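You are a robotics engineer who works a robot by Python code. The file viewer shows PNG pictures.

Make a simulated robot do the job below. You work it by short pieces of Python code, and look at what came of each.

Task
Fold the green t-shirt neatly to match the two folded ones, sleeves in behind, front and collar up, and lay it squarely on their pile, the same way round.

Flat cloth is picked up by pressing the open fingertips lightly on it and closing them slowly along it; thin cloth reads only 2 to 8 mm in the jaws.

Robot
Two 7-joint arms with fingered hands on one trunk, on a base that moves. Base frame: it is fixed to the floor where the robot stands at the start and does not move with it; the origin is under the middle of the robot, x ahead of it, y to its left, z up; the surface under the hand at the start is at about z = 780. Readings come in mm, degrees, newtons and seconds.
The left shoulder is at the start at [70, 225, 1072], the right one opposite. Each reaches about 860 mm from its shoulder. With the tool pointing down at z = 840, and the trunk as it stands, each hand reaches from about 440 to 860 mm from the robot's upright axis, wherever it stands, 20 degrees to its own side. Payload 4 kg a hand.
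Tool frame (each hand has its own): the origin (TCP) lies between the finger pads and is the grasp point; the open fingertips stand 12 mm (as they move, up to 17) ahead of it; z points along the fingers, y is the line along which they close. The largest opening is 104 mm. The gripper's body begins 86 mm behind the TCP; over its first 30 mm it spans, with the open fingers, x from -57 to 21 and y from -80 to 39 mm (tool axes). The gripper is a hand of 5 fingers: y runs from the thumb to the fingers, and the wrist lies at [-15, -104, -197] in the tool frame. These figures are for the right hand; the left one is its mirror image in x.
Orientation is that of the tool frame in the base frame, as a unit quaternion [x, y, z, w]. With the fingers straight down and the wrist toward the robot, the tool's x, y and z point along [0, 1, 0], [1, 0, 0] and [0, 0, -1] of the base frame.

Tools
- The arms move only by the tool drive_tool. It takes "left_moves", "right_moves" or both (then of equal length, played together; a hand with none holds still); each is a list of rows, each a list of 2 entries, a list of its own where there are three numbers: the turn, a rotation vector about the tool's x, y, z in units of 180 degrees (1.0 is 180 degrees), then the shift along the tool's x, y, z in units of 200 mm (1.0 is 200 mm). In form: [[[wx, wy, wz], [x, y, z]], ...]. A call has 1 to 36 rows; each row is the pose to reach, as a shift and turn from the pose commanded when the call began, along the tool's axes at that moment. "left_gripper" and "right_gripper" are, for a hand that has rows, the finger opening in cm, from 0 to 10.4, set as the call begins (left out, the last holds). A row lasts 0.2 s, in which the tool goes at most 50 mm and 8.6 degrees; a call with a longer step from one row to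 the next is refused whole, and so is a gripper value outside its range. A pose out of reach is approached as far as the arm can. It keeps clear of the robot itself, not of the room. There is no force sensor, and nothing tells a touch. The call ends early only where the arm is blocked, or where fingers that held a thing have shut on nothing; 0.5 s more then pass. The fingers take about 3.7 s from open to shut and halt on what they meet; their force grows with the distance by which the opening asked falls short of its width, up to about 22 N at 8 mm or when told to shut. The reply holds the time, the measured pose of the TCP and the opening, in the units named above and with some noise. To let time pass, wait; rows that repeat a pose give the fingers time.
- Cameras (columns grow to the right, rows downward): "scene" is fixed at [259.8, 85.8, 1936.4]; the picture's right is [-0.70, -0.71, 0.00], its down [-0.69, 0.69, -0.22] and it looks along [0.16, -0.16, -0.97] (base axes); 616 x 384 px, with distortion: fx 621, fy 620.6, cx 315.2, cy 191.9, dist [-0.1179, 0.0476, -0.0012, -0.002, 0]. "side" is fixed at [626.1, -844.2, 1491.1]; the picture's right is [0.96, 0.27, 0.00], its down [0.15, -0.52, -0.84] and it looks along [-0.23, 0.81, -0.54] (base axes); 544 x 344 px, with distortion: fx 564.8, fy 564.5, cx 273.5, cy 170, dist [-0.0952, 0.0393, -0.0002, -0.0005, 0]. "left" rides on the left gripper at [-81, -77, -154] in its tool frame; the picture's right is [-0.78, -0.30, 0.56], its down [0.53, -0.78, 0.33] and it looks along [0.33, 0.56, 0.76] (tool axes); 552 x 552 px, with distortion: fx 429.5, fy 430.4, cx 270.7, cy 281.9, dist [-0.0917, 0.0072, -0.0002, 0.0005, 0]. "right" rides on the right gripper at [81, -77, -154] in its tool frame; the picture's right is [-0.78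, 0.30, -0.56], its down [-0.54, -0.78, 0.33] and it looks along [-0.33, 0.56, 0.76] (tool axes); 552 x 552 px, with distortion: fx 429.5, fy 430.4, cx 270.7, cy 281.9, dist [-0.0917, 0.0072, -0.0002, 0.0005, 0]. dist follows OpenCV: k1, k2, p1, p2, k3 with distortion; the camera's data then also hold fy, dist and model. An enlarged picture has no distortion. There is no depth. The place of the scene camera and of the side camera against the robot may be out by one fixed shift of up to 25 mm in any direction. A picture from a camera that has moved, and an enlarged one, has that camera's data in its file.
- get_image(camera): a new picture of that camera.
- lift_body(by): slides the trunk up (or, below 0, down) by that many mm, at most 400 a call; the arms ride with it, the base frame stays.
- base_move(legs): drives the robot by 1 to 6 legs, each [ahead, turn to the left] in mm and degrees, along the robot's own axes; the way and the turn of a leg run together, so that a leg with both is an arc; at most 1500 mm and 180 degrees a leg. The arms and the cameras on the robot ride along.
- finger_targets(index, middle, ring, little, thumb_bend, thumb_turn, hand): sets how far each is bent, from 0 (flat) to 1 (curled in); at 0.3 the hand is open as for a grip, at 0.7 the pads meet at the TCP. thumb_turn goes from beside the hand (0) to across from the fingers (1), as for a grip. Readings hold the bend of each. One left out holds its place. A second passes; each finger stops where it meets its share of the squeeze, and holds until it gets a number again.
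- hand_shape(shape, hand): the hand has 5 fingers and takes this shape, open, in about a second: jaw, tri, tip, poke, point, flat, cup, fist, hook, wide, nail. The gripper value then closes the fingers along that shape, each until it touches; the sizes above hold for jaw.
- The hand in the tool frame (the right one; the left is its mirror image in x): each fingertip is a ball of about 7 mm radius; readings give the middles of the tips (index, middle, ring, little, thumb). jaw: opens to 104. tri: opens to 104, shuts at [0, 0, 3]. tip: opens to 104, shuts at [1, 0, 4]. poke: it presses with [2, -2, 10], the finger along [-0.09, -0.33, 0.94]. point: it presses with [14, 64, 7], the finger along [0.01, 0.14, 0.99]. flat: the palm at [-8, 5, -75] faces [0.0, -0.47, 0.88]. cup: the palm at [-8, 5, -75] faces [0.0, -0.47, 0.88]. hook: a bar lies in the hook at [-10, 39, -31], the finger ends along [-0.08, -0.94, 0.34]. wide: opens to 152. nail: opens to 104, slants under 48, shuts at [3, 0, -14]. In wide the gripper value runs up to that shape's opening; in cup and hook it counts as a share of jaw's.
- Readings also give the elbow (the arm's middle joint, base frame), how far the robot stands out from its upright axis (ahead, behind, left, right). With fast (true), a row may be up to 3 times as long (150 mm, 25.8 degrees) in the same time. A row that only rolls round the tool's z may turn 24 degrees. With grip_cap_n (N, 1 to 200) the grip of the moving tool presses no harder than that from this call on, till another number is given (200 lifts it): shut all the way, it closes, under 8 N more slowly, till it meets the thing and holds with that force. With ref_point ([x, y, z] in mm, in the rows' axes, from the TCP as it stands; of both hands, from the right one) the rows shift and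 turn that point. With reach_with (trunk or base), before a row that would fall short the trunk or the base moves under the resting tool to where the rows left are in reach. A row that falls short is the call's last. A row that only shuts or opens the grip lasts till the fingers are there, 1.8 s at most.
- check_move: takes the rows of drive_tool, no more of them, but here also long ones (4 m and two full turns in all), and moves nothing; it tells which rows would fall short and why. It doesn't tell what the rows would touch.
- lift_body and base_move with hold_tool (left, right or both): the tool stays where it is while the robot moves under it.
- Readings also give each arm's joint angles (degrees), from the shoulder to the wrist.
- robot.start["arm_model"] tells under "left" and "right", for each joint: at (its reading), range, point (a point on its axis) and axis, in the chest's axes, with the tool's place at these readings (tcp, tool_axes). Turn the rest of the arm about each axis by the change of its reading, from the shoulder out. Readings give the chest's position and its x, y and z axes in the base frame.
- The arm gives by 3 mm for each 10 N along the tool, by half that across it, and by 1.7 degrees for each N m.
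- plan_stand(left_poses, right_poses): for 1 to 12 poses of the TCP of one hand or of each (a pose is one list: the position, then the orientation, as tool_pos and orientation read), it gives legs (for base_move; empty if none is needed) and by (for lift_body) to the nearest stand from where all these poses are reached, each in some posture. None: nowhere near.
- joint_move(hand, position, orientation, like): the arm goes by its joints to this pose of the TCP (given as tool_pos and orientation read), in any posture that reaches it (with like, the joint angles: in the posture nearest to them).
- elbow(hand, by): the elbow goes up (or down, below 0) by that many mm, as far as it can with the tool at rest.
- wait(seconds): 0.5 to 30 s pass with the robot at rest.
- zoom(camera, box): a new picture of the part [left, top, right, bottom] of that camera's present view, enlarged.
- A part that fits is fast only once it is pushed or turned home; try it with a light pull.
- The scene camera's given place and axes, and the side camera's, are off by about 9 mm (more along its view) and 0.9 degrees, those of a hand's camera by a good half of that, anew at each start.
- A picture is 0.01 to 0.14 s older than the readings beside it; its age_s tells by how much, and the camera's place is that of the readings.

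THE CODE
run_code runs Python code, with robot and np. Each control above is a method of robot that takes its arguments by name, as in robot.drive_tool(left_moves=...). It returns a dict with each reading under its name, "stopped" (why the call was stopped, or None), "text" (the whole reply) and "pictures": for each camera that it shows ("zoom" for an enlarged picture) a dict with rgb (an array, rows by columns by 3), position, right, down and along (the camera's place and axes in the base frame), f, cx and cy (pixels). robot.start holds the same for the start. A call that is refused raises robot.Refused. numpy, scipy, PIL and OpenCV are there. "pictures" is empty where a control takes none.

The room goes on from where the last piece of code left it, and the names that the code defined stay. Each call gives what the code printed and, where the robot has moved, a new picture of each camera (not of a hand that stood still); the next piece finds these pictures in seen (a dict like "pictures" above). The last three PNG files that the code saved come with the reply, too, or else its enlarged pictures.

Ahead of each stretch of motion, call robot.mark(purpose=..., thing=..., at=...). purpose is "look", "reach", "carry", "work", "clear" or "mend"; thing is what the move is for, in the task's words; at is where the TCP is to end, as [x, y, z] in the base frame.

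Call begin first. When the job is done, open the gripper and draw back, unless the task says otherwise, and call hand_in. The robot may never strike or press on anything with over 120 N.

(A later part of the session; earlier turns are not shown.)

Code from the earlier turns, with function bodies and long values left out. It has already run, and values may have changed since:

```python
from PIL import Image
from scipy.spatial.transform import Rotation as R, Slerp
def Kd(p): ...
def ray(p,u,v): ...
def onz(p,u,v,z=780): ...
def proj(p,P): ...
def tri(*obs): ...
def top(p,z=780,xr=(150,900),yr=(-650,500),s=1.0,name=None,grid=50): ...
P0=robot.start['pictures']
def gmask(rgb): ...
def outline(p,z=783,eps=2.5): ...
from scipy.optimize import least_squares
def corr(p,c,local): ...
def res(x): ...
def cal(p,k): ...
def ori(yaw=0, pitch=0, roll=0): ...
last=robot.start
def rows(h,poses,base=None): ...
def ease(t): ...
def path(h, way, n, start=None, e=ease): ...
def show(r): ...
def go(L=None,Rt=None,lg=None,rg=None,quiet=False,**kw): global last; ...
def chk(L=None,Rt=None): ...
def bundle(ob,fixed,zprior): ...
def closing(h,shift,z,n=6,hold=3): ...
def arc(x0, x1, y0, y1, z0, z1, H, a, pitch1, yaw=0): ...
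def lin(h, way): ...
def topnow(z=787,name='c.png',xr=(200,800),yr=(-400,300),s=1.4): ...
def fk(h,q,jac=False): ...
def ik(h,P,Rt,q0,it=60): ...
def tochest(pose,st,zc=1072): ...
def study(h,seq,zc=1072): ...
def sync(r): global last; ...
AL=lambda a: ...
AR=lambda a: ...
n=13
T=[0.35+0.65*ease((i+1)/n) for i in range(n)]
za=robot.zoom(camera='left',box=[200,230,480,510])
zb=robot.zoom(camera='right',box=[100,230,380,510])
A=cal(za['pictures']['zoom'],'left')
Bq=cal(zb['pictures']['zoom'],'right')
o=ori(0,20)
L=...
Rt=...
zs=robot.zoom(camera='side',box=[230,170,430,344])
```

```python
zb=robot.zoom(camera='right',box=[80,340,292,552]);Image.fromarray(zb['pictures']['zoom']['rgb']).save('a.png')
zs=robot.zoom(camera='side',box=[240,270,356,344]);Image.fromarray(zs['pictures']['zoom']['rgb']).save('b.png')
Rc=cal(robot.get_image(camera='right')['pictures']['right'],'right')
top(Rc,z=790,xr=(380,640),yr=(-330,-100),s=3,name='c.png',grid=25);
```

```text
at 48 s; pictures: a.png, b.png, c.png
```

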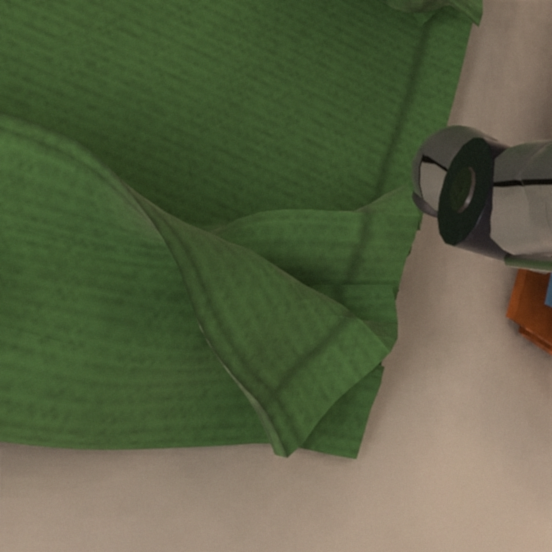

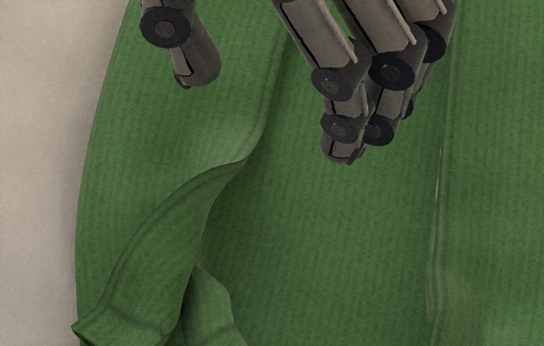

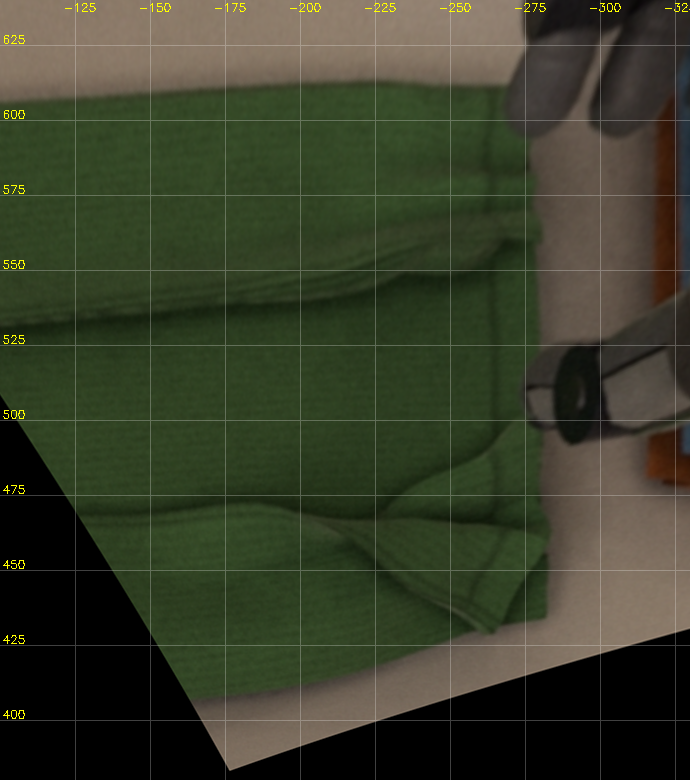

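```python
A=cal(zb['pictures']['zoom'],'right');Bz=cal(zs['pictures']['zoom'],'side')
zc=robot.zoom(camera='scene',box=[330,70,430,170]);Cz=cal(zc['pictures']['zoom'],'scene')
print('tip',tri((A,283,456),(Bz,75,329)))
print('hemline at seam',tri((A,268,397),(Bz,105,307)))
print('bend start',tri((A,130,190),(Bz,245,158)))
print('pleat start',tri((A,210,230),(Bz,196,265)))
for z in (783,788,793): print(z,onz(A,358,458,z).round(),onz(A,392,350,z).round(),onz(A,408,188,z).round())
```

```text
tip (array([ 429.70435096, -261.81324346,  792.98463917]), [1.7, 1.7])
hemline at seam (array([ 438.39277942, -252.3042974 ,  795.93820128]), [0.9, 0.9])
bend start (array([ 466.95133433, -195.1724567 ,  815.37718065]), [7.2, 7.2])
pleat start (array([ 465.00857808, -224.45721858,  794.81033745]), [1.0, 1.0])
783 [ 435. -287.  783.] [ 462. -287.  783.] [ 504. -278.  783.]
788 [ 434. -284.  788.] [ 460. -285.  788.] [ 501. -275.  788.]
793 [ 434. -281.  793.] [ 459. -282.  793.] [ 499. -273.  793.]
at 48 s; pictures: 077_zoom.png
```

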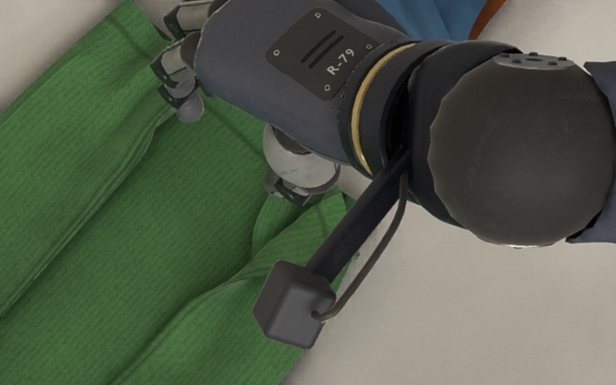

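```python
robot.mark(purpose='mend',thing='near hem corner of the green t-shirt',at=[434,-277,805])
o=ori(0,25)
Rt=path('right',[([470,-268,845],ori(0,22)),([467,-273,805.5],o)],8)
Rt+=[(np.array([467,-273,805.5]),o)]
r=go(Rt=Rt)
zb=robot.zoom(camera='right',box=[140,280,380,520])
```

```text
t 50.3 stopped None
left [584.5  95.5 901. ] err [-0.5  0.5  1. ] [ 0.  -0.4  0. ] w 57.6 joints [88.2, 15.3, -83.2, 55.4, 55.9, -62.6, 46.1]
   tips tool [[-6.2, 36.4, 3.7], [11.6, 35.5, 4.3], [26.8, 36.5, 0.2], [42.4, 38.1, -12.3], [-0.5, -36.5, 3.4]] 
   tips base [[621.1, 89.3, 900.7], [620.2, 107.1, 900.0], [620.9, 122.3, 904.2], [621.3, 137.9, 916.8], [548.5, 95.0, 894.2]]
right [ 466.5 -272.7  806.9] err [-0.5  0.3  1.4] [-0.1 -0.3  0.1] w 39.0 joints [70.8, 58.5, -89.3, 104.1, 12.6, -46.4, 80.8]
   tips tool [[6.2, 26.7, 4.3], [-10.8, 26.9, 4.3], [-26.8, 27.3, 1.0], [-42.8, 29.6, -11.7], [-0.9, -26.7, 2.8]] 
   tips base [[492.5, -266.5, 814.4], [492.7, -283.5, 814.5], [491.6, -299.5, 817.7], [488.3, -315.4, 830.2], [443.5, -273.6, 793.0]]
at 50 s; pictures: scene, right, side, 079_zoom.png
```

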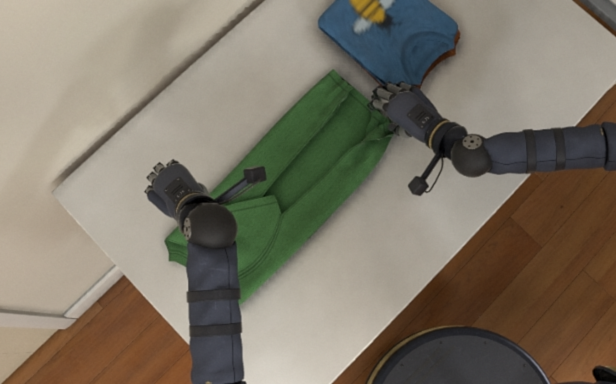

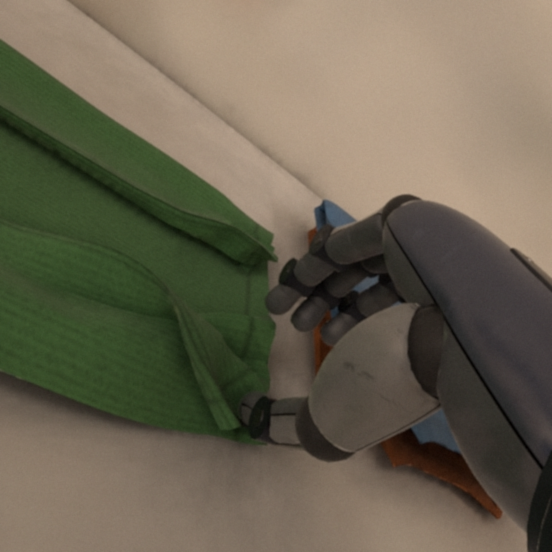

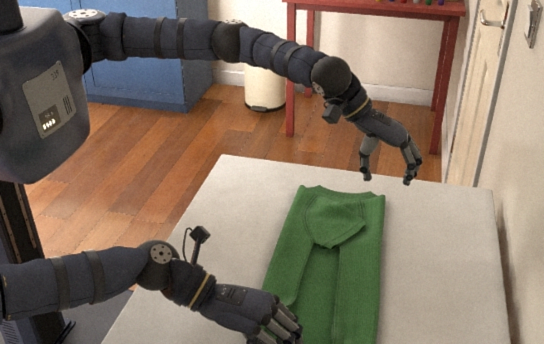

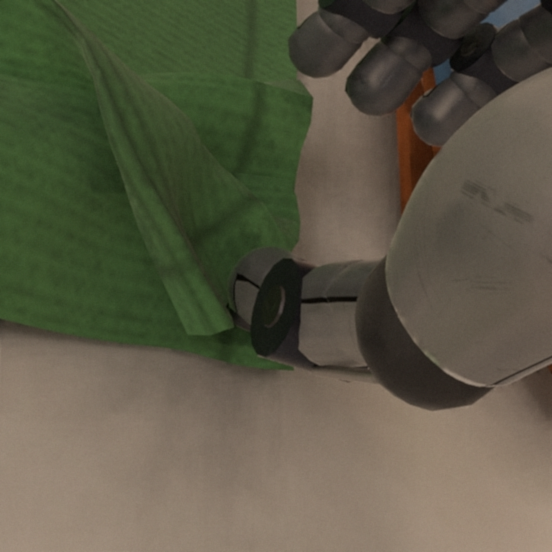

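```python
r=go(Rt=path('right',[([433,-277,805.3],o)],7))
zb=robot.zoom(camera='right',box=[120,220,400,500]);topnow();Image.fromarray(zb['pictures']['zoom']['rgb']).save('a.png')
```

```text
t 52.2 stopped None
left [584.8  95.4 900.7] err [-0.2  0.4  0.7] [ 0.  -0.2  0. ] w 57.6 joints [88.5, 15.2, -83.1, 55.4, 56.1, -62.9, 45.9]
   tips tool [[-6.2, 36.4, 3.7], [11.6, 35.5, 4.3], [26.8, 36.5, 0.2], [42.4, 38.1, -12.3], [-0.5, -36.5, 3.4]] 
   tips base [[621.4, 89.2, 900.3], [620.5, 107.0, 899.6], [621.2, 122.2, 903.8], [621.6, 137.8, 916.4], [548.8, 94.9, 894.0]]
right [ 432.8 -276.9  805.9] err [-0.2  0.1  0.6] [-0.1 -0.2 -0. ] w 39.3 joints [71.5, 63.2, -91.5, 111.6, 10.4, -48.9, 83.7]
   tips tool [[6.2, 26.7, 4.3], [-10.8, 26.9, 4.3], [-26.8, 27.3, 1.0], [-42.8, 29.6, -11.7], [-0.1, -26.5, 3.1]] 
   tips base [[458.8, -270.7, 813.4], [459.0, -287.7, 813.5], [457.9, -303.7, 816.7], [454.6, -319.7, 829.2], [410.2, -277.0, 791.8]]
at 52 s; pictures: scene, right, side, c.png, a.png
```

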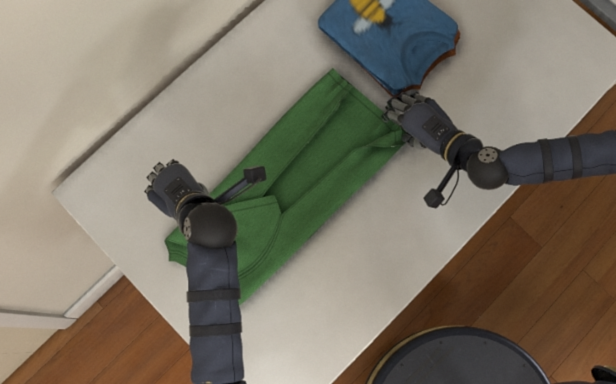

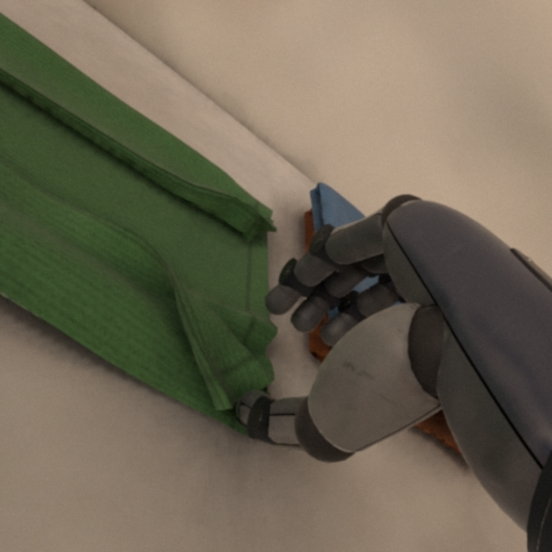

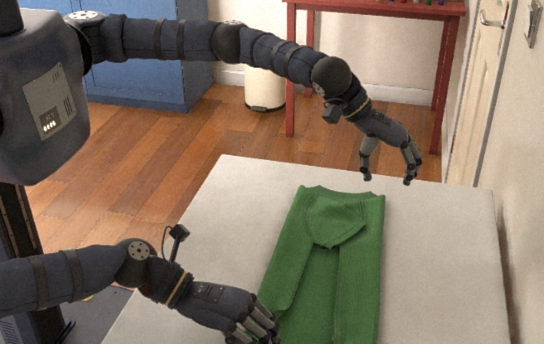

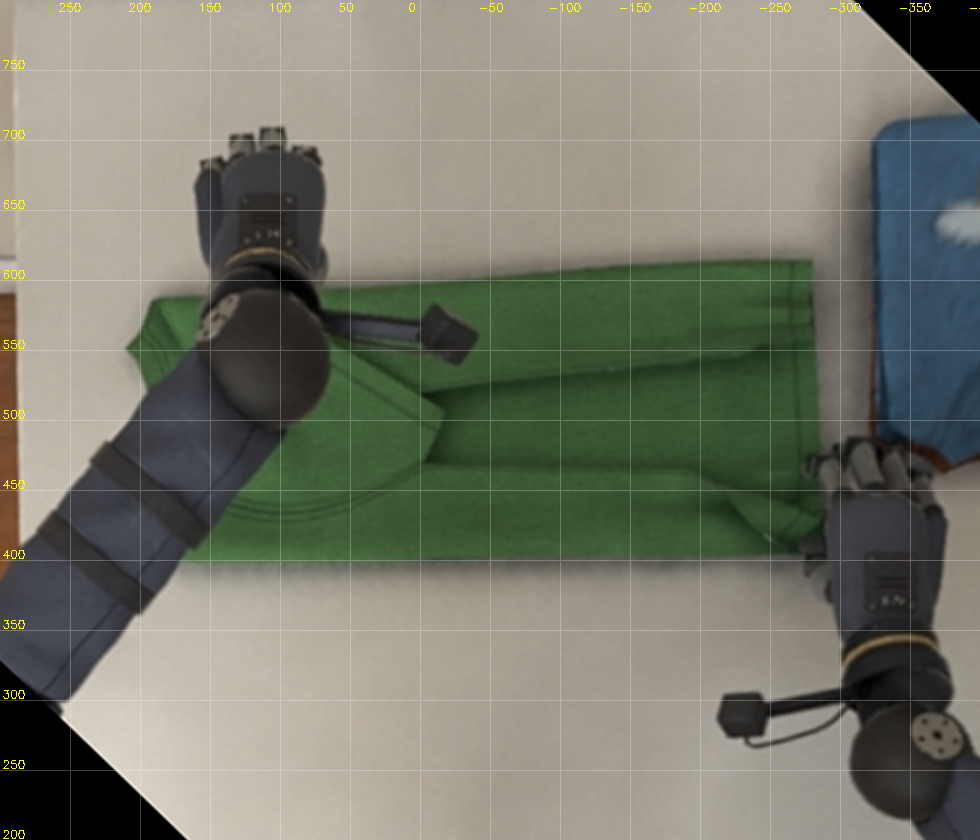

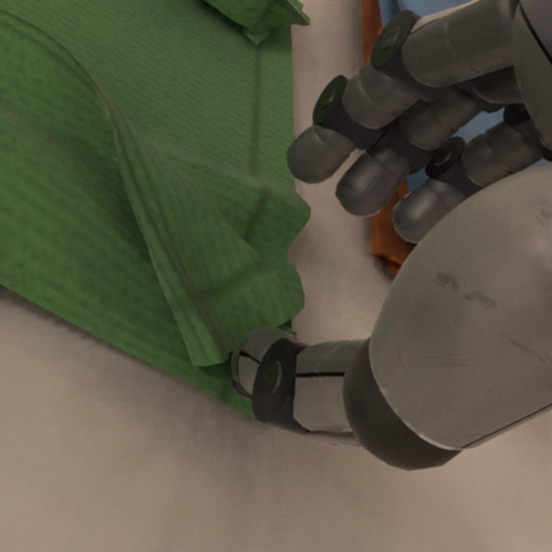

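```python
zc=robot.zoom(camera='scene',box=[345,105,448,169]);zs=robot.zoom(camera='side',box=[235,285,326,343])
```

```text
at 52 s; pictures: 085_zoom.png, 086_zoom.png
```

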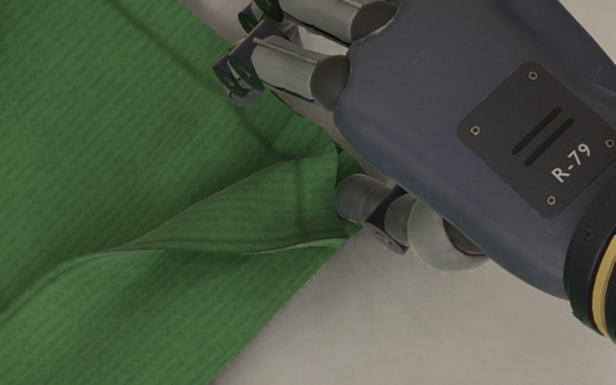

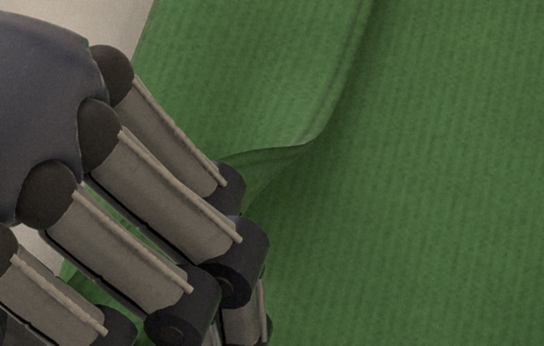

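```python
A=cal(zb['pictures']['zoom'],'right');Cz=cal(zc['pictures']['zoom'],'scene')
print(tri((A,195,365),(Cz,347,245)));print(tri((A,108,105),(Cz,120,247)))
th=np.array([410.2,-277,791.8]);print(proj(Cz,th),proj(A,th))
for z in (795,800,805): print(z,[onz(A,u,v,z)[:2].round().tolist() for u,v in((195,365),(165,285),(135,205),(108,105))])
```

```text
(array([ 401.80741223, -262.03793731,  789.61970774]), [1.2, 1.2])
(array([ 451.83114918, -214.80754586,  796.70367987]), [6.7, 6.7])
[[358.31862769 196.78977499]] [[265.50146121 361.4737745 ]]
795 [[397.0, -258.0], [412.0, -248.0], [430.0, -236.0], [457.0, -222.0]]
800 [[392.0, -255.0], [407.0, -245.0], [424.0, -234.0], [450.0, -221.0]]
805 [[388.0, -252.0], [402.0, -243.0], [418.0, -233.0], [443.0, -220.0]]
at 52 s; pictures: none, as the robot has not moved
```

```python
robot.mark(purpose='mend',thing='turned-back tip of the near hem corner',at=[505,-248,814])
o=ori(0,25)
Rt=lin('right',[([433,-277,818],o,2),([431,-258,822],o,2),([432,-238,819],o,2),([434,-236,811.5],o,2),([465,-241,811.5],o,5),([503,-249,814],o,5),([512,-240,840],ori(0,20),2),([490,-200,900],ori(8,10),3)])
r=go(Rt=Rt)
zb=robot.zoom(camera='right',box=[80,272,360,552]);topnow();Image.fromarray(zb['pictures']['zoom']['rgb']).save('a.png')
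```

```text
t 57.2 stopped None
left [584.6  95.8 901.1] err [-0.4  0.8  1.1] [-0.  -0.2  0.1] w 57.6 joints [88.8, 15.2, -83.0, 55.4, 56.3, -63.2, 45.7]
   tips tool [[-6.2, 36.4, 3.7], [11.6, 35.5, 4.3], [26.8, 36.5, 0.2], [42.4, 38.1, -12.3], [-0.5, -36.5, 3.4]] 
   tips base [[621.2, 89.7, 900.7], [620.3, 107.5, 900.0], [620.9, 122.7, 904.2], [621.4, 138.3, 916.8], [548.6, 95.2, 894.4]]
right [ 489.3 -199.3  900.2] err [-0.7  0.7  0.2] [-0.2 -0.3 -0. ] w 39.9 joints [93.1, 46.3, -93.0, 94.1, 56.9, -55.1, 51.5]
   tips tool [[6.2, 26.7, 4.3], [-10.8, 26.9, 4.3], [-26.8, 27.3, 1.0], [-42.8, 29.6, -11.7], [-0.3, -27.6, 2.5]] 
   tips base [[515.2, -189.4, 900.7], [517.8, -206.2, 900.8], [519.8, -222.1, 904.2], [522.0, -237.9, 917.1], [462.9, -203.3, 892.8]]
at 57 s; pictures: scene, right, side, c.png, a.png
```

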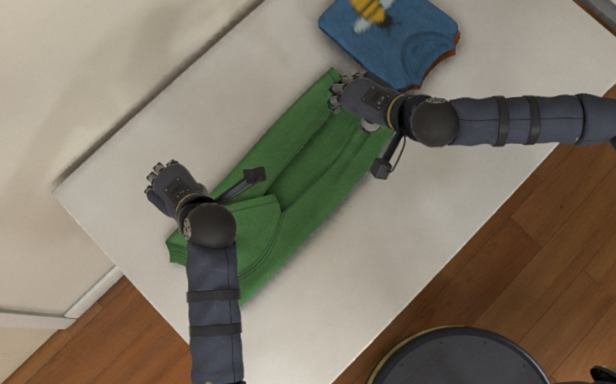

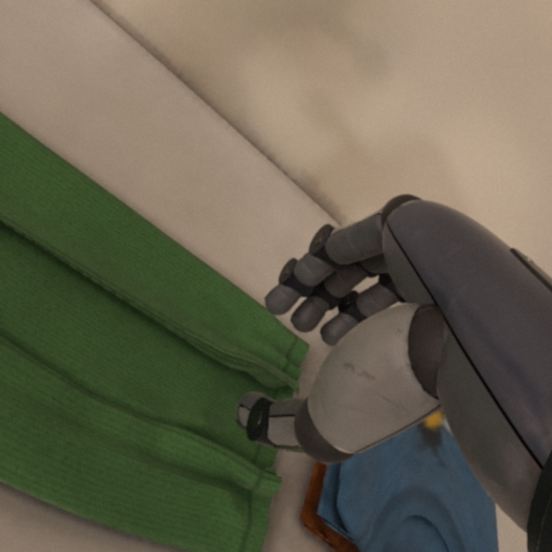

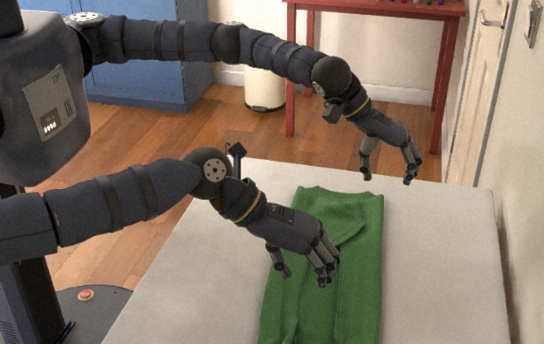

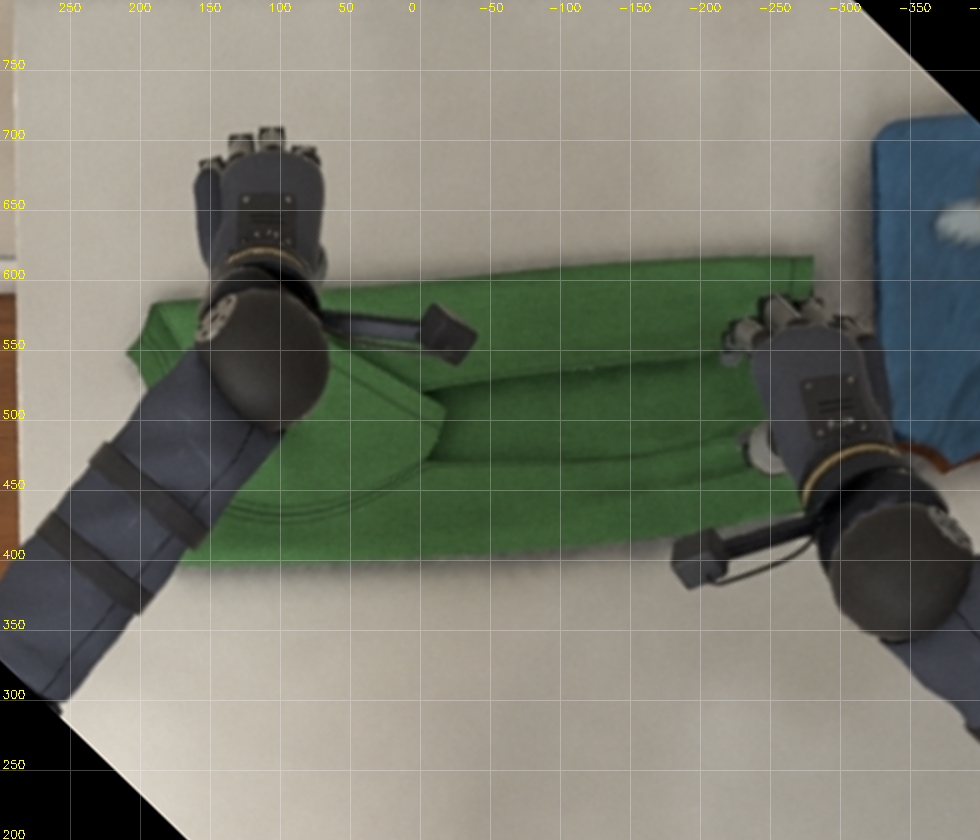

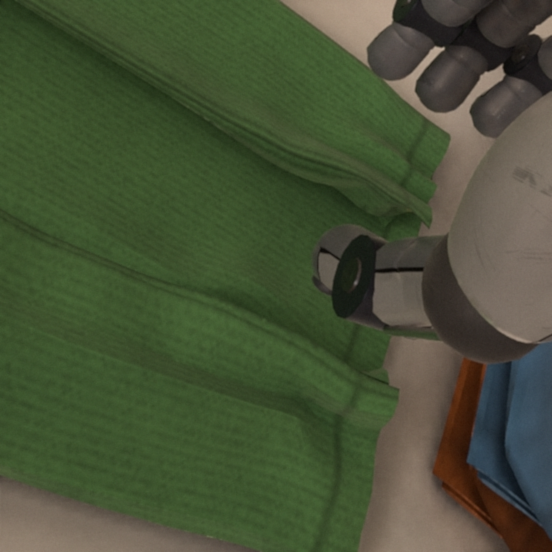

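```python
Rc=cal(robot.get_image(camera='right')['pictures']['right'],'right')
print([onz(Rc,u,v,786).round().tolist() for u,v in((263,551),(270,510),(200,549),(100,520),(0,483),(308,345))])
robot.mark(purpose='mend',thing='near hem corner of the green t-shirt',at=[440,-272,805])
o=ori(0,25)
Rt=path('right',[([473,-258,845],ori(0,22)),([469,-268,805.2],o)],8)
Rt+=path('right',[([441,-271,805],o)],6,start=Rt[-1])
Rt+=path('right',[([441,-269,830],o),([470,-200,900],ori(15,12))],7,start=Rt[-1])
r=go(Rt=Rt)
topnow();
```

```text
[[451.0, -297.0, 786.0], [476.0, -293.0, 786.0], [434.0, -255.0, 786.0], [421.0, -194.0, 786.0], [411.0, -141.0, 786.0], [620.0, -281.0, 786.0]]
t 61.8 stopped None
left [584.8  95.4 900.7] err [-0.2  0.4  0.7] [ 0.  -0.2  0. ] w 57.6 joints [88.5, 15.2, -83.1, 55.4, 56.1, -62.9, 45.9]
   tips tool [[-6.2, 36.4, 3.7], [11.6, 35.5, 4.3], [26.8, 36.5, 0.2], [42.4, 38.1, -12.3], [-0.5, -36.5, 3.4]] 
   tips base [[621.4, 89.2, 900.3], [620.5, 107.0, 899.6], [621.2, 122.2, 903.8], [621.6, 137.8, 916.4], [548.8, 94.9, 894.0]]
right [ 469.9 -199.4  900.1] err [-0.1  0.6  0.1] [-0.1  0.   0.1] w 39.9 joints [92.8, 50.8, -93.7, 98.9, 58.7, -49.3, 45.8]
   tips tool [[6.2, 26.7, 4.3], [-10.8, 26.9, 4.3], [-26.8, 27.3, 1.0], [-42.8, 29.6, -11.7], [-0.3, -27.6, 2.5]] 
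   tips base [[494.4, -186.4, 901.4], [499.0, -202.7, 901.5], [502.9, -218.3, 904.8], [506.7, -233.8, 917.7], [444.4, -206.6, 891.9]]
at 62 s; pictures: scene, right, side, c.png
```

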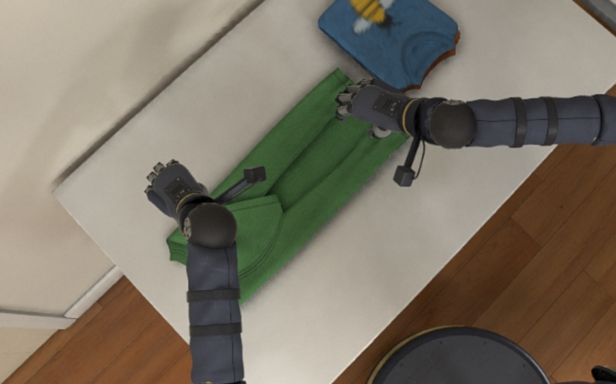

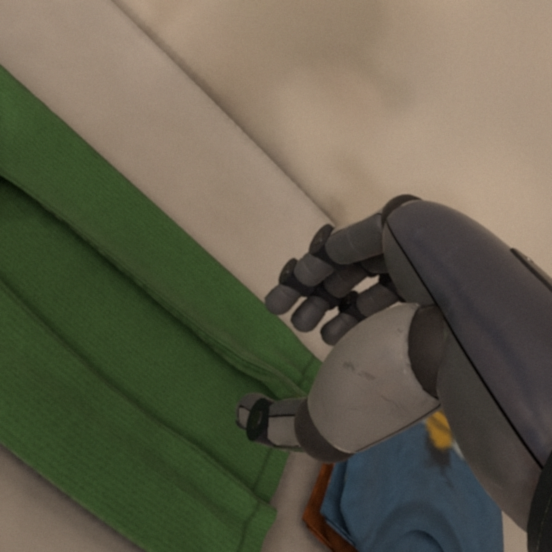

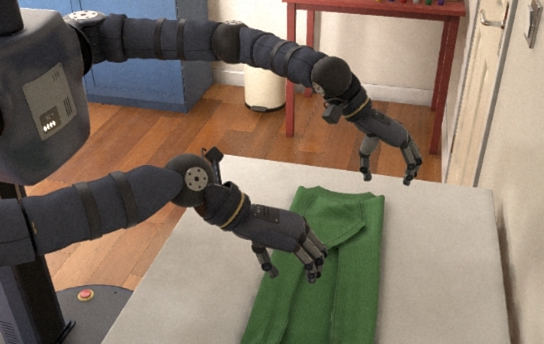

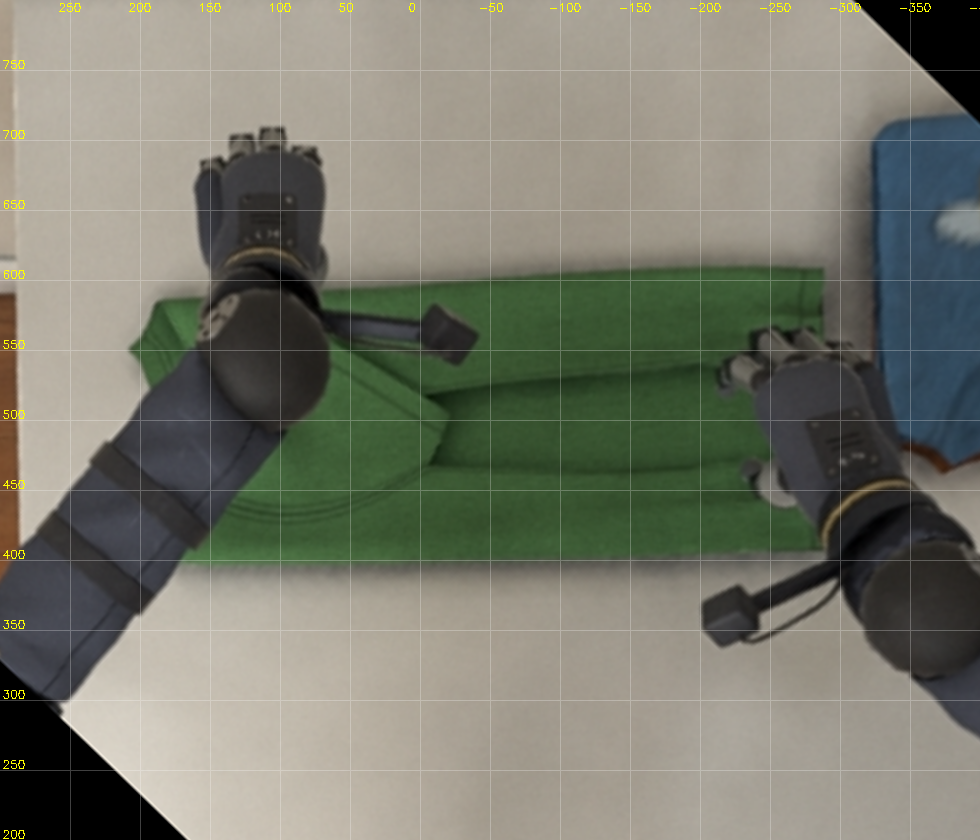

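```python
import itertools,time
def interp(seq,k=2):
    out=[seq[0]]
    for a,b in zip(seq[:-1],seq[1:]):
        sl=Slerp([0,1],R.concatenate([a[1],b[1]]))
        for i in range(1,k+1): out.append((np.array(a[0],float)+(np.array(b[0],float)-a[0])*i/k,sl(i/k)))
    return out
def evalseq(h,seq,st,zc=1072,q=None):
    q=np.array(robot.start[h+'_joint angles']) if q is None else q
    worst=99;em=0;Q=[]
    for i,pose in enumerate(seq):
        P,Rt=tochest(pose,st,zc);q,e,m,el=ik(h,P,Rt,q,it=45 if i==0 else 25);worst=min(worst,m);em=max(em,e);Q.append(q)
        if e>3: return -e,Q
    return worst,Q
def s3(x,yw): return [([x,170,795],ori(yw)),([x,200,830],ori(yw)),([x,0,980],ori(yw)),([x,-200,815],ori(yw))]
t0=time.time();res3=[]
for st in itertools.product((-20,40),(-100,-200,-300,-380),(0,20,35,50)):
    v={}
    for nm,h,x,yw in(('Ln-','left',425,-90),('Ln+','left',425,90),('Rf+','right',562,90),('Lf-','left',562,-90),('Rn+','right',425,90)):
        v[nm]=round(evalseq(h,s3(x,yw),st)[0])
    print(st,v)
print(time.time()-t0)
```

```text
(-20, -100, 0) {'Ln-': 35, 'Ln+': -11, 'Rf+': -162, 'Lf-': 29, 'Rn+': 5}
(-20, -100, 20) {'Ln-': 14, 'Ln+': -199, 'Rf+': 27, 'Lf-': -175, 'Rn+': 17}
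(-20, -100, 35) {'Ln-': -71, 'Ln+': -46, 'Rf+': 38, 'Lf-': -39, 'Rn+': 10}
(-20, -100, 50) {'Ln-': -29, 'Ln+': -8, 'Rf+': 29, 'Lf-': -108, 'Rn+': 7}
(-20, -200, 0) {'Ln-': 32, 'Ln+': 1, 'Rf+': -279, 'Lf-': 22, 'Rn+': -141}
(-20, -200, 20) {'Ln-': 26, 'Ln+': -50, 'Rf+': -5, 'Lf-': -15, 'Rn+': 14}
(-20, -200, 35) {'Ln-': 9, 'Ln+': -189, 'Rf+': 33, 'Lf-': -60, 'Rn+': 9}
(-20, -200, 50) {'Ln-': -12, 'Ln+': -75, 'Rf+': 30, 'Lf-': -107, 'Rn+': 3}
(-20, -300, 0) {'Ln-': 23, 'Ln+': -7, 'Rf+': -395, 'Lf-': -9, 'Rn+': -365}
(-20, -300, 20) {'Ln-': 17, 'Ln+': 9, 'Rf+': -114, 'Lf-': -48, 'Rn+': -100}
(-20, -300, 35) {'Ln-': -12, 'Ln+': -56, 'Rf+': -20, 'Lf-': -91, 'Rn+': 15}
(-20, -300, 50) {'Ln-': -48, 'Ln+': -196, 'Rf+': 33, 'Lf-': -141, 'Rn+': 5}
(-20, -380, 0) {'Ln-': 12, 'Ln+': 1, 'Rf+': -489, 'Lf-': -35, 'Rn+': -494}
(-20, -380, 20) {'Ln-': -10, 'Ln+': 12, 'Rf+': -206, 'Lf-': -70, 'Rn+': -177}
(-20, -380, 35) {'Ln-': -38, 'Ln+': 5, 'Rf+': -74, 'Lf-': -122, 'Rn+': -15}
(-20, -380, 50) {'Ln-': -78, 'Ln+': -107, 'Rf+': -19, 'Lf-': -173, 'Rn+': 13}
(40, -100, 0) {'Ln-': 22, 'Ln+': -4, 'Rf+': -64, 'Lf-': 34, 'Rn+': 7}
(40, -100, 20) {'Ln-': 18, 'Ln+': -161, 'Rf+': 32, 'Lf-': 4, 'Rn+': 6}
(40, -100, 35) {'Ln-': 1, 'Ln+': -4, 'Rf+': 25, 'Lf-': -197, 'Rn+': -20}
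(40, -100, 50) {'Ln-': -150, 'Ln+': -106, 'Rf+': 20, 'Lf-': -140, 'Rn+': -19}
(40, -200, 0) {'Ln-': 24, 'Ln+': -3, 'Rf+': -268, 'Lf-': 27, 'Rn+': -97}
(40, -200, 20) {'Ln-': 29, 'Ln+': -33, 'Rf+': 8, 'Lf-': 20, 'Rn+': 8}
(40, -200, 35) {'Ln-': 16, 'Ln+': -143, 'Rf+': 25, 'Lf-': -18, 'Rn+': -27}
(40, -200, 50) {'Ln-': -24, 'Ln+': -5, 'Rf+': 18, 'Lf-': -75, 'Rn+': -88}
(40, -300, 0) {'Ln-': 20, 'Ln+': -9, 'Rf+': -415, 'Lf-': 17, 'Rn+': -303}
(40, -300, 20) {'Ln-': 20, 'Ln+': 2, 'Rf+': -104, 'Lf-': -7, 'Rn+': -39}
(40, -300, 35) {'Ln-': 16, 'Ln+': -22, 'Rf+': 5, 'Lf-': -49, 'Rn+': 5}
(40, -300, 50) {'Ln-': -10, 'Ln+': -133, 'Rf+': 20, 'Lf-': -98, 'Rn+': -53}
(40, -380, 0) {'Ln-': 17, 'Ln+': -21, 'Rf+': -508, 'Lf-': -13, 'Rn+': -457}
(40, -380, 20) {'Ln-': 12, 'Ln+': 4, 'Rf+': -213, 'Lf-': -43, 'Rn+': -267}
(40, -380, 35) {'Ln-': -17, 'Ln+': 9, 'Rf+': -53, 'Lf-': -83, 'Rn+': -127}
(40, -380, 50) {'Ln-': -48, 'Ln+': -41, 'Rf+': -12, 'Lf-': -130, 'Rn+': 3}
3.12910532951355
at 62 s; pictures: none, as the robot has not moved
```

```python
def pick(x,yw): return [([x,-200,800],ori(yw)),([x,-190,930],ori(yw)),([x,-200,1060],ori(yw))]
def lay(y,yw): return [([700,y,1060],ori(yw)),([620,y,920],ori(yw)),([515,y,835],ori(yw))]
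print('pick')
for st in itertools.product((0,50),(-200,-280,-360),(10,25,40)):
    print(st,'L',{yw:round(evalseq('left',pick(430,yw),st)[0]) for yw in(0,30,45,60,90)},'R',{yw:round(evalseq('right',pick(575,yw),st)[0]) for yw in(90,110,135,180)})
print('lay')
for st in itertools.product((0,50,100),(-200,-280,-360),(-25,-10,5,20)):
    print(st,'L',{yw:round(evalseq('left',lay(-345,yw),st)[0]) for yw in(-90,-60,-45,-30,0)},'R',{yw:round(evalseq('right',lay(-490,yw),st)[0]) for yw in(0,20,45,90)})
```

```text
pick
(0, -200, 10) L {0: 26, 30: 19, 45: 15, 60: 10, 90: 1} R {90: 31, 110: 21, 135: 7, 180: -14}
(0, -200, 25) L {0: 17, 30: 6, 45: 1, 60: -31, 90: -86} R {90: 31, 110: 22, 135: 11, 180: -29}
(0, -200, 40) L {0: 3, 30: -73, 45: -119, 60: -159, 90: -215} R {90: 27, 110: 20, 135: 9, 180: -24}
(0, -280, 10) L {0: 18, 30: 21, 45: 19, 60: 17, 90: 1} R {90: 33, 110: 23, 135: 7, 180: -8}
(0, -280, 25) L {0: 30, 30: 19, 45: 14, 60: 9, 90: 2} R {90: 34, 110: 25, 135: 13, 180: -44}
(0, -280, 40) L {0: 16, 30: 6, 45: 1, 60: -45, 90: -115} R {90: 31, 110: 25, 135: 13, 180: -15}
(0, -360, 10) L {0: 14, 30: 17, 45: 18, 60: 17, 90: 2} R {90: 31, 110: 23, 135: -14, 180: -40}
(0, -360, 25) L {0: 26, 30: 25, 45: 22, 60: 19, 90: 12} R {90: 36, 110: 27, 135: 13, 180: -19}
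(0, -360, 40) L {0: 27, 30: 18, 45: 13, 60: 8, 90: -15} R {90: 35, 110: 28, 135: 16, 180: -20}
(50, -200, 10) L {0: 18, 30: 17, 45: 13, 60: 8, 90: -14} R {90: 33, 110: 24, 135: 13, 180: -30}
(50, -200, 25) L {0: 17, 30: 6, 45: 1, 60: -24, 90: -63} R {90: 33, 110: 25, 135: 14, 180: -8}
(50, -200, 40) L {0: 5, 30: -52, 45: -94, 60: -129, 90: -174} R {90: 22, 110: 23, 135: 13, 180: -14}
(50, -280, 10) L {0: 9, 30: 16, 45: 18, 60: 8, 90: -8} R {90: 36, 110: 27, 135: 14, 180: -73}
(50, -280, 25) L {0: 20, 30: 19, 45: 14, 60: 10, 90: 2} R {90: 36, 110: 28, 135: 17, 180: -8}
(50, -280, 40) L {0: 19, 30: 8, 45: 3, 60: -21, 90: -75} R {90: 26, 110: 28, 135: 17, 180: 1}
(50, -360, 10) L {0: 4, 30: 8, 45: 12, 60: 13, 90: -20} R {90: 36, 110: 28, 135: 13, 180: -30}
(50, -360, 25) L {0: 16, 30: 20, 45: 20, 60: 19, 90: 4} R {90: 38, 110: 30, 135: 18, 180: -25}
(50, -360, 40) L {0: 28, 30: 21, 45: 15, 60: 10, 90: 2} R {90: 33, 110: 31, 135: 20, 180: 1}
lay
(0, -200, -25) L {-90: 27, -60: 31, -45: 29, -30: 28, 0: 25} R {0: -15, 20: -28, 45: -53, 90: -112}
(0, -200, -10) L {-90: -34, -60: 18, -45: 23, -30: 23, 0: 16} R {0: 32, 20: 36, 45: -8, 90: -60}
(0, -200, 5) L {-90: -84, -60: -61, -45: -68, -30: -62, 0: -78} R {0: 20, 20: 24, 45: 32, 90: -29}
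(0, -200, 20) L {-90: -229, -60: -256, -45: -274, -30: -297, 0: -351} R {0: 12, 20: 17, 45: 26, 90: 4}
(0, -280, -25) L {-90: 26, -60: 23, -45: 20, -30: 18, 0: 21} R {0: -19, 20: -21, 45: -46, 90: -103}
(0, -280, -10) L {-90: -13, -60: 35, -45: 33, -30: 31, 0: 29} R {0: 30, 20: 33, 45: 17, 90: -56}
(0, -280, 5) L {-90: -60, -60: -23, -45: -9, -30: 4, 0: -25} R {0: 17, 20: 20, 45: 28, 90: -16}
(0, -280, 20) L {-90: -155, -60: -170, -45: -89, -30: -138, 0: -177} R {0: 7, 20: 11, 45: 19, 90: 13}
(0, -360, -25) L {-90: 23, -60: 18, -45: 14, -30: 11, 0: 11} R {0: -101, 20: -66, 45: -50, 90: -99}
(0, -360, -10) L {-90: 7, -60: 30, -45: 26, -30: 23, 0: 24} R {0: 28, 20: 29, 45: 21, 90: -53}
(0, -360, 5) L {-90: -45, -60: -21, -45: 20, -30: 23, 0: 20} R {0: 19, 20: 20, 45: 26, 90: -11}
(0, -360, 20) L {-90: -99, -60: -90, -45: -69, -30: -57, 0: -104} R {0: 7, 20: 9, 45: 15, 90: 18}
(50, -200, -25) L {-90: 31, -60: 23, -45: 21, -30: 21, 0: 23} R {0: 26, 20: 24, 45: -17, 90: -71}
(50, -200, -10) L {-90: 16, -60: 30, -45: 32, -30: 31, 0: 24} R {0: 21, 20: 25, 45: 33, 90: -33}
(50, -200, 5) L {-90: -58, -60: -21, -45: -13, -30: 2, 0: -77} R {0: 10, 20: 15, 45: 23, 90: 8}
(50, -200, 20) L {-90: -202, -60: -250, -45: -268, -30: -275, 0: -221} R {0: 3, 20: 8, 45: 17, 90: 10}
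(50, -280, -25) L {-90: 23, -60: 14, -45: 11, -30: 10, 0: 13} R {0: 20, 20: 20, 45: -18, 90: -65}
(50, -280, -10) L {-90: 27, -60: 26, -45: 23, -30: 22, 0: 26} R {0: 19, 20: 22, 45: 29, 90: -21}
(50, -280, 5) L {-90: -23, -60: 16, -45: 19, -30: 20, 0: 14} R {0: 7, 20: 10, 45: 17, 90: 15}
(50, -280, 20) L {-90: -132, -60: -163, -45: -145, -30: -88, 0: -99} R {0: -27, 20: 1, 45: 9, 90: 16}
(50, -360, -25) L {-90: 18, -60: 8, -45: 4, -30: 2, 0: 3} R {0: 11, 20: 12, 45: -3, 90: -61}
(50, -360, -10) L {-90: 25, -60: 20, -45: 16, -30: 14, 0: 15} R {0: 22, 20: 23, 45: 28, 90: -16}
(50, -360, 5) L {-90: -9, -60: 28, -45: 29, -30: 27, 0: 28} R {0: 9, 20: 10, 45: 16, 90: 20}
(50, -360, 20) L {-90: -77, -60: -67, -45: -31, -30: 5, 0: 2} R {0: -24, 20: -14, 45: 5, 90: 21}
(100, -200, -25) L {-90: 23, -60: 15, -45: 14, -30: 15, 0: 21} R {0: 23, 20: 28, 45: 31, 90: -41}
(100, -200, -10) L {-90: 30, -60: 28, -45: 26, -30: 27, 0: 24} R {0: 11, 20: 15, 45: 24, 90: 8}
(100, -200, 5) L {-90: -11, -60: 11, -45: 13, -30: 12, 0: 5} R {0: 1, 20: 6, 45: 14, 90: 14}
(100, -200, 20) L {-90: -162, -60: -138, -45: -106, -30: -142, 0: -190} R {0: -55, 20: -5, 45: 9, 90: 11}
(100, -280, -25) L {-90: 14, -60: 5, -45: 3, -30: 2, 0: 7} R {0: 22, 20: 24, 45: 27, 90: -30}
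(100, -280, -10) L {-90: 26, -60: 17, -45: 15, -30: 14, 0: 19} R {0: 9, 20: 12, 45: 19, 90: 15}
(100, -280, 5) L {-90: 15, -60: 25, -45: 27, -30: 26, 0: 20} R {0: -25, 20: 1, 45: 8, 90: 19}
(100, -280, 20) L {-90: -145, -60: -43, -45: 2, -30: 3, 0: -39} R {0: -109, 20: -76, 45: -6, 90: 16}
(100, -360, -25) L {-90: 9, -60: -20, -45: -48, -30: -62, 0: -39} R {0: 21, 20: 23, 45: 20, 90: -23}
(100, -360, -10) L {-90: 20, -60: 10, -45: 7, -30: 5, 0: 7} R {0: 12, 20: 12, 45: 18, 90: 20}
(100, -360, 5) L {-90: 25, -60: 23, -45: 19, -30: 17, 0: 19} R {0: -8, 20: -4, 45: 6, 90: 22}
(100, -360, 20) L {-90: -66, -60: 11, -45: 15, -30: 16, 0: 12} R {0: -98, 20: -96, 45: -45, 90: 11}
at 62 s; pictures: none, as the robot has not moved
```

```python
print('table right edge',[onz(cal(P0['right'],'right'),u,v,780).round().tolist() for u,v in((455,440),(447,550))])
def s3f(x,yw,pt): return [([x,170,795],ori(yw)),([x,201,815],ori(yw)),([x,0,980],ori(yw)),([x+12,-199,820],ori(yw)),([x+12,-200,820],ori(yw,pt)),([x+12,-290,820],ori(yw,pt))]
for xy in itertools.product((0,25,50),(-190,-220,-250,-280)):
    a=max((round(min(evalseq('left',s3f(425,-90,20),(*xy,h))[0],evalseq('right',s3f(562,90,-20),(*xy,h))[0])),h) for h in(20,24,28,32,36,40))
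    b=max((round(min(evalseq('left',pick(430,55),(*xy,h))[0],evalseq('right',pick(575,100),(*xy,h))[0])),h) for h in(-5,0,5,10,15,20))
    c=max((round(min(evalseq('left',lay(-345,-35),(*xy,h))[0],evalseq('right',lay(-490,10),(*xy,h))[0])),h) for h in(-25,-20,-15,-10,-5,0))
    print(xy,a,b,c)
```

```text
table right edge [[631.0, -753.0, 780.0], [458.0, -756.0, 780.0]]
(0, -190) (13, 28) (15, 5) (30, -15)
(0, -220) (12, 32) (16, 5) (31, -15)
(0, -250) (11, 36) (18, 10) (31, -10)
(0, -280) (-6, 40) (19, 15) (31, -10)
(25, -190) (17, 24) (12, 5) (33, -15)
(25, -220) (17, 28) (14, 10) (30, -15)
(25, -250) (17, 32) (16, 10) (26, -10)
(25, -280) (15, 36) (18, 15) (26, -10)
(50, -190) (20, 24) (9, 10) (27, -15)
(50, -220) (20, 28) (11, 10) (26, -15)
(50, -250) (20, 32) (14, 15) (22, -15)
(50, -280) (19, 36) (15, 20) (20, -10)
at 62 s; pictures: none, as the robot has not moved
```

```python
def stand(r=None):
    r=r or last; c=r['chest position'];ax=np.array(r['chest axes'])
    return np.array([c[0],c[1],np.degrees(np.arctan2(ax[0][1],ax[0][0]))])
def remap(pose,st_from,st_to):
    P,Rt=tochest(pose,st_from,0);Rz=R.from_euler('z',st_to[2],degrees=True)
    return (Rz.apply(P)+[st_to[0],st_to[1],0],Rz*Rt)
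def drive(st,legs):
    x,y,h=st
    for a,t in legs:
        tr=np.radians(t);c=a if abs(t)<1e-6 else 2*a/tr*np.sin(tr/2)
        x+=c*np.cos(np.radians(h+t/2));y+=c*np.sin(np.radians(h+t/2));h+=t
    return np.array([x,y,h])
S3=np.array([30,-240,30.]);now=stand();print(now)
s=least_squares(lambda v:(drive(now,[[40,v[0]],[v[1],0],[60,S3[2]-now[2]-v[0]]])-S3)[:2],[-55,230]);v=s.x
legs=[[40,v[0]],[v[1],0],[60,S3[2]-now[2]-v[0]]];print(legs,drive(now,legs))
tl=remap(([423,170,900],ori(-90)),S3,now);tr_=remap(([560,170,900],ori(90)),S3,now);print(tl[0],tr_[0])
L=path('left',[tl],22);Rt=path('right',[tr_],22)
rr=robot.check_move(left_moves=rows('left',L),right_moves=rows('right',Rt));print(rr['text'])
# the whole half fold, tried from the present stand
Lq=[tl]+[remap(p,S3,now) for p in s3f(425,-90,20)];Rq=[tr_]+[remap(p,S3,now) for p in s3f(562,90,-20)]
rr=robot.check_move(left_moves=rows('left',Lq),right_moves=rows('right',Rq));print(rr['text'])
```

```text
[-1.8060000e+02 -0.0000000e+00  6.3025332e-02]
[[40, np.float64(-59.04223828733804)], [np.float64(242.29130984938357), 0], [60, np.float64(88.97921295529386)]] [  30. -240.   30.]
[364.5732264  159.17020204 900.        ] [483.29398489  90.80075343 900.        ]
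every row is in reach
left fingertips at the last pose, as now bent (base frame): [[341.0, 131.0, 897.0], [355.0, 123.0, 897.0], [369.0, 114.0, 901.0], [382.0, 105.0, 913.0], [382.0, 192.0, 898.0]]
right fingertips at the last pose, as now bent (base frame): [[491.0, 117.0, 896.0], [506.0, 109.0, 896.0], [520.0, 101.0, 900.0], [535.0, 96.0, 912.0], [469.0, 67.0, 897.0]]
every row is in reach
left fingertips at the last pose, as now bent (base frame): [[124.0, -274.0, 828.0], [139.0, -282.0, 828.0], [153.0, -290.0, 832.0], [169.0, -295.0, 844.0], [164.0, -217.0, 804.0]]
right fingertips at the last pose, as now bent (base frame): [[272.0, -291.0, 807.0], [287.0, -300.0, 807.0], [302.0, -306.0, 811.0], [319.0, -308.0, 821.0], [252.0, -339.0, 827.0]]
at 62 s; pictures: scene, side
```

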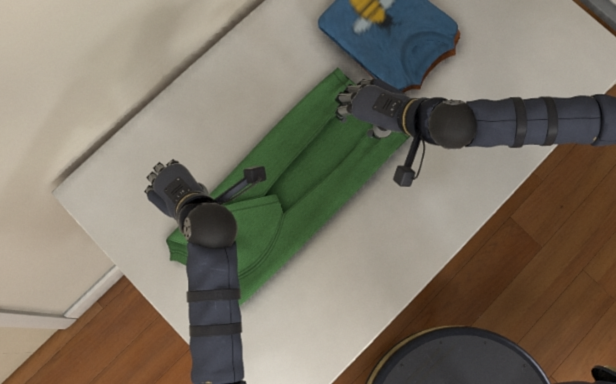

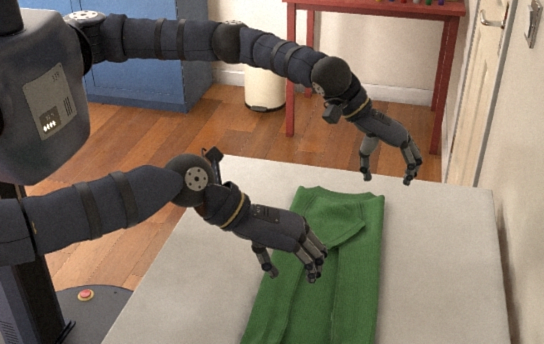

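```python
robot.mark(purpose='reach',thing='shoulders of the green t-shirt',at=[423,170,796])
r=go(L,Rt,lg=40,rg=40)
P4={k:robot.get_image(camera=k)['pictures'][k] for k in('left','right')}
r=robot.base_move(legs=[[float(a),float(b)] for a,b in legs]);sync(r);print(r['text']);print(stand())
topnow();
```

```text
t 66.6 stopped None
left [363.7 159.6 900.4] err [-0.9  0.4  0.4] [ 0.  -0.4  0.1] w 40.5 joints [79.9, 34.7, -67.2, 72.6, 113.7, -97.8, -78.2]
   tips tool [[-5.5, 26.8, 4.0], [10.9, 26.9, 4.2], [27.2, 27.6, 0.3], [42.3, 30.3, -11.8], [0.2, -28.6, 3.0]] 
   tips base [[345.6, 139.1, 896.3], [359.8, 130.8, 896.2], [373.6, 122.1, 900.1], [385.3, 112.3, 912.3], [378.1, 184.3, 897.5]]
right [482.7  91.9 899.6] err [-0.6  1.1 -0.4] [-0.2 -0.2 -0.2] w 39.9 joints [90.3, 3.0, -84.9, 50.8, 95.2, -57.9, -14.2]
   tips tool [[6.2, 26.7, 4.3], [-10.8, 26.9, 4.3], [-26.8, 27.3, 1.0], [-42.8, 29.6, -11.7], [-0.3, -27.6, 2.5]] 
   tips base [[490.8, 118.1, 895.2], [505.6, 109.7, 895.3], [519.6, 102.1, 898.7], [534.5, 96.1, 911.5], [469.1, 67.9, 897.1]]
clock: 74.8
left_tool_pos: [427.7, 160.7, 900.8]
left_orientation: [1.0, -0.003, 0.001, -0.002]
left_gripper_width: 40.5
left_shape: jaw
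left_bend: [0.54, 0.54, 0.54, 0.55, 0.54, 1.0]
left_fingertips: [[-5.5, 26.8, 4.0], [10.9, 26.9, 4.2], [27.2, 27.6, 0.3], [42.3, 30.3, -11.8], [0.2, -28.6, 3.0]]
left_joint angles: [79.9, 34.5, -67.0, 72.2, 113.6, -98.0, -78.2]
left_elbow: [140.0, 272.0, 1030.0]
right_tool_pos: [564.6, 158.6, 900.1]
right_orientation: [0.003, 1.0, 0.0, 0.002]
right_gripper_width: 39.9
right_shape: jaw
right_bend: [0.54, 0.55, 0.55, 0.55, 0.55, 1.0]
right_fingertips: [[6.2, 26.7, 4.3], [-10.8, 26.9, 4.3], [-26.8, 27.3, 1.0], [-42.8, 29.6, -11.7], [-0.3, -27.6, 2.5]]
right_joint angles: [90.9, 3.1, -86.1, 50.7, 97.0, -57.5, -15.1]
right_elbow: [489.0, -243.0, 1078.0]
trunk travel left (down, up): [-567.0, 373.0]
robot x, y, heading: [29.7, -244.2, 29.5]
stands out: [730.0, 270.0, 480.0, 310.0]
chest position: [30.7, -245.7, 1072.1]
chest axes: [[0.8711, 0.4911, 0.0], [-0.4911, 0.8711, 0.0002], [0.0001, -0.0002, 1.0]]
[  30.7        -245.7          29.41299718]
at 75 s; pictures: scene, right, left, side, c.png
```

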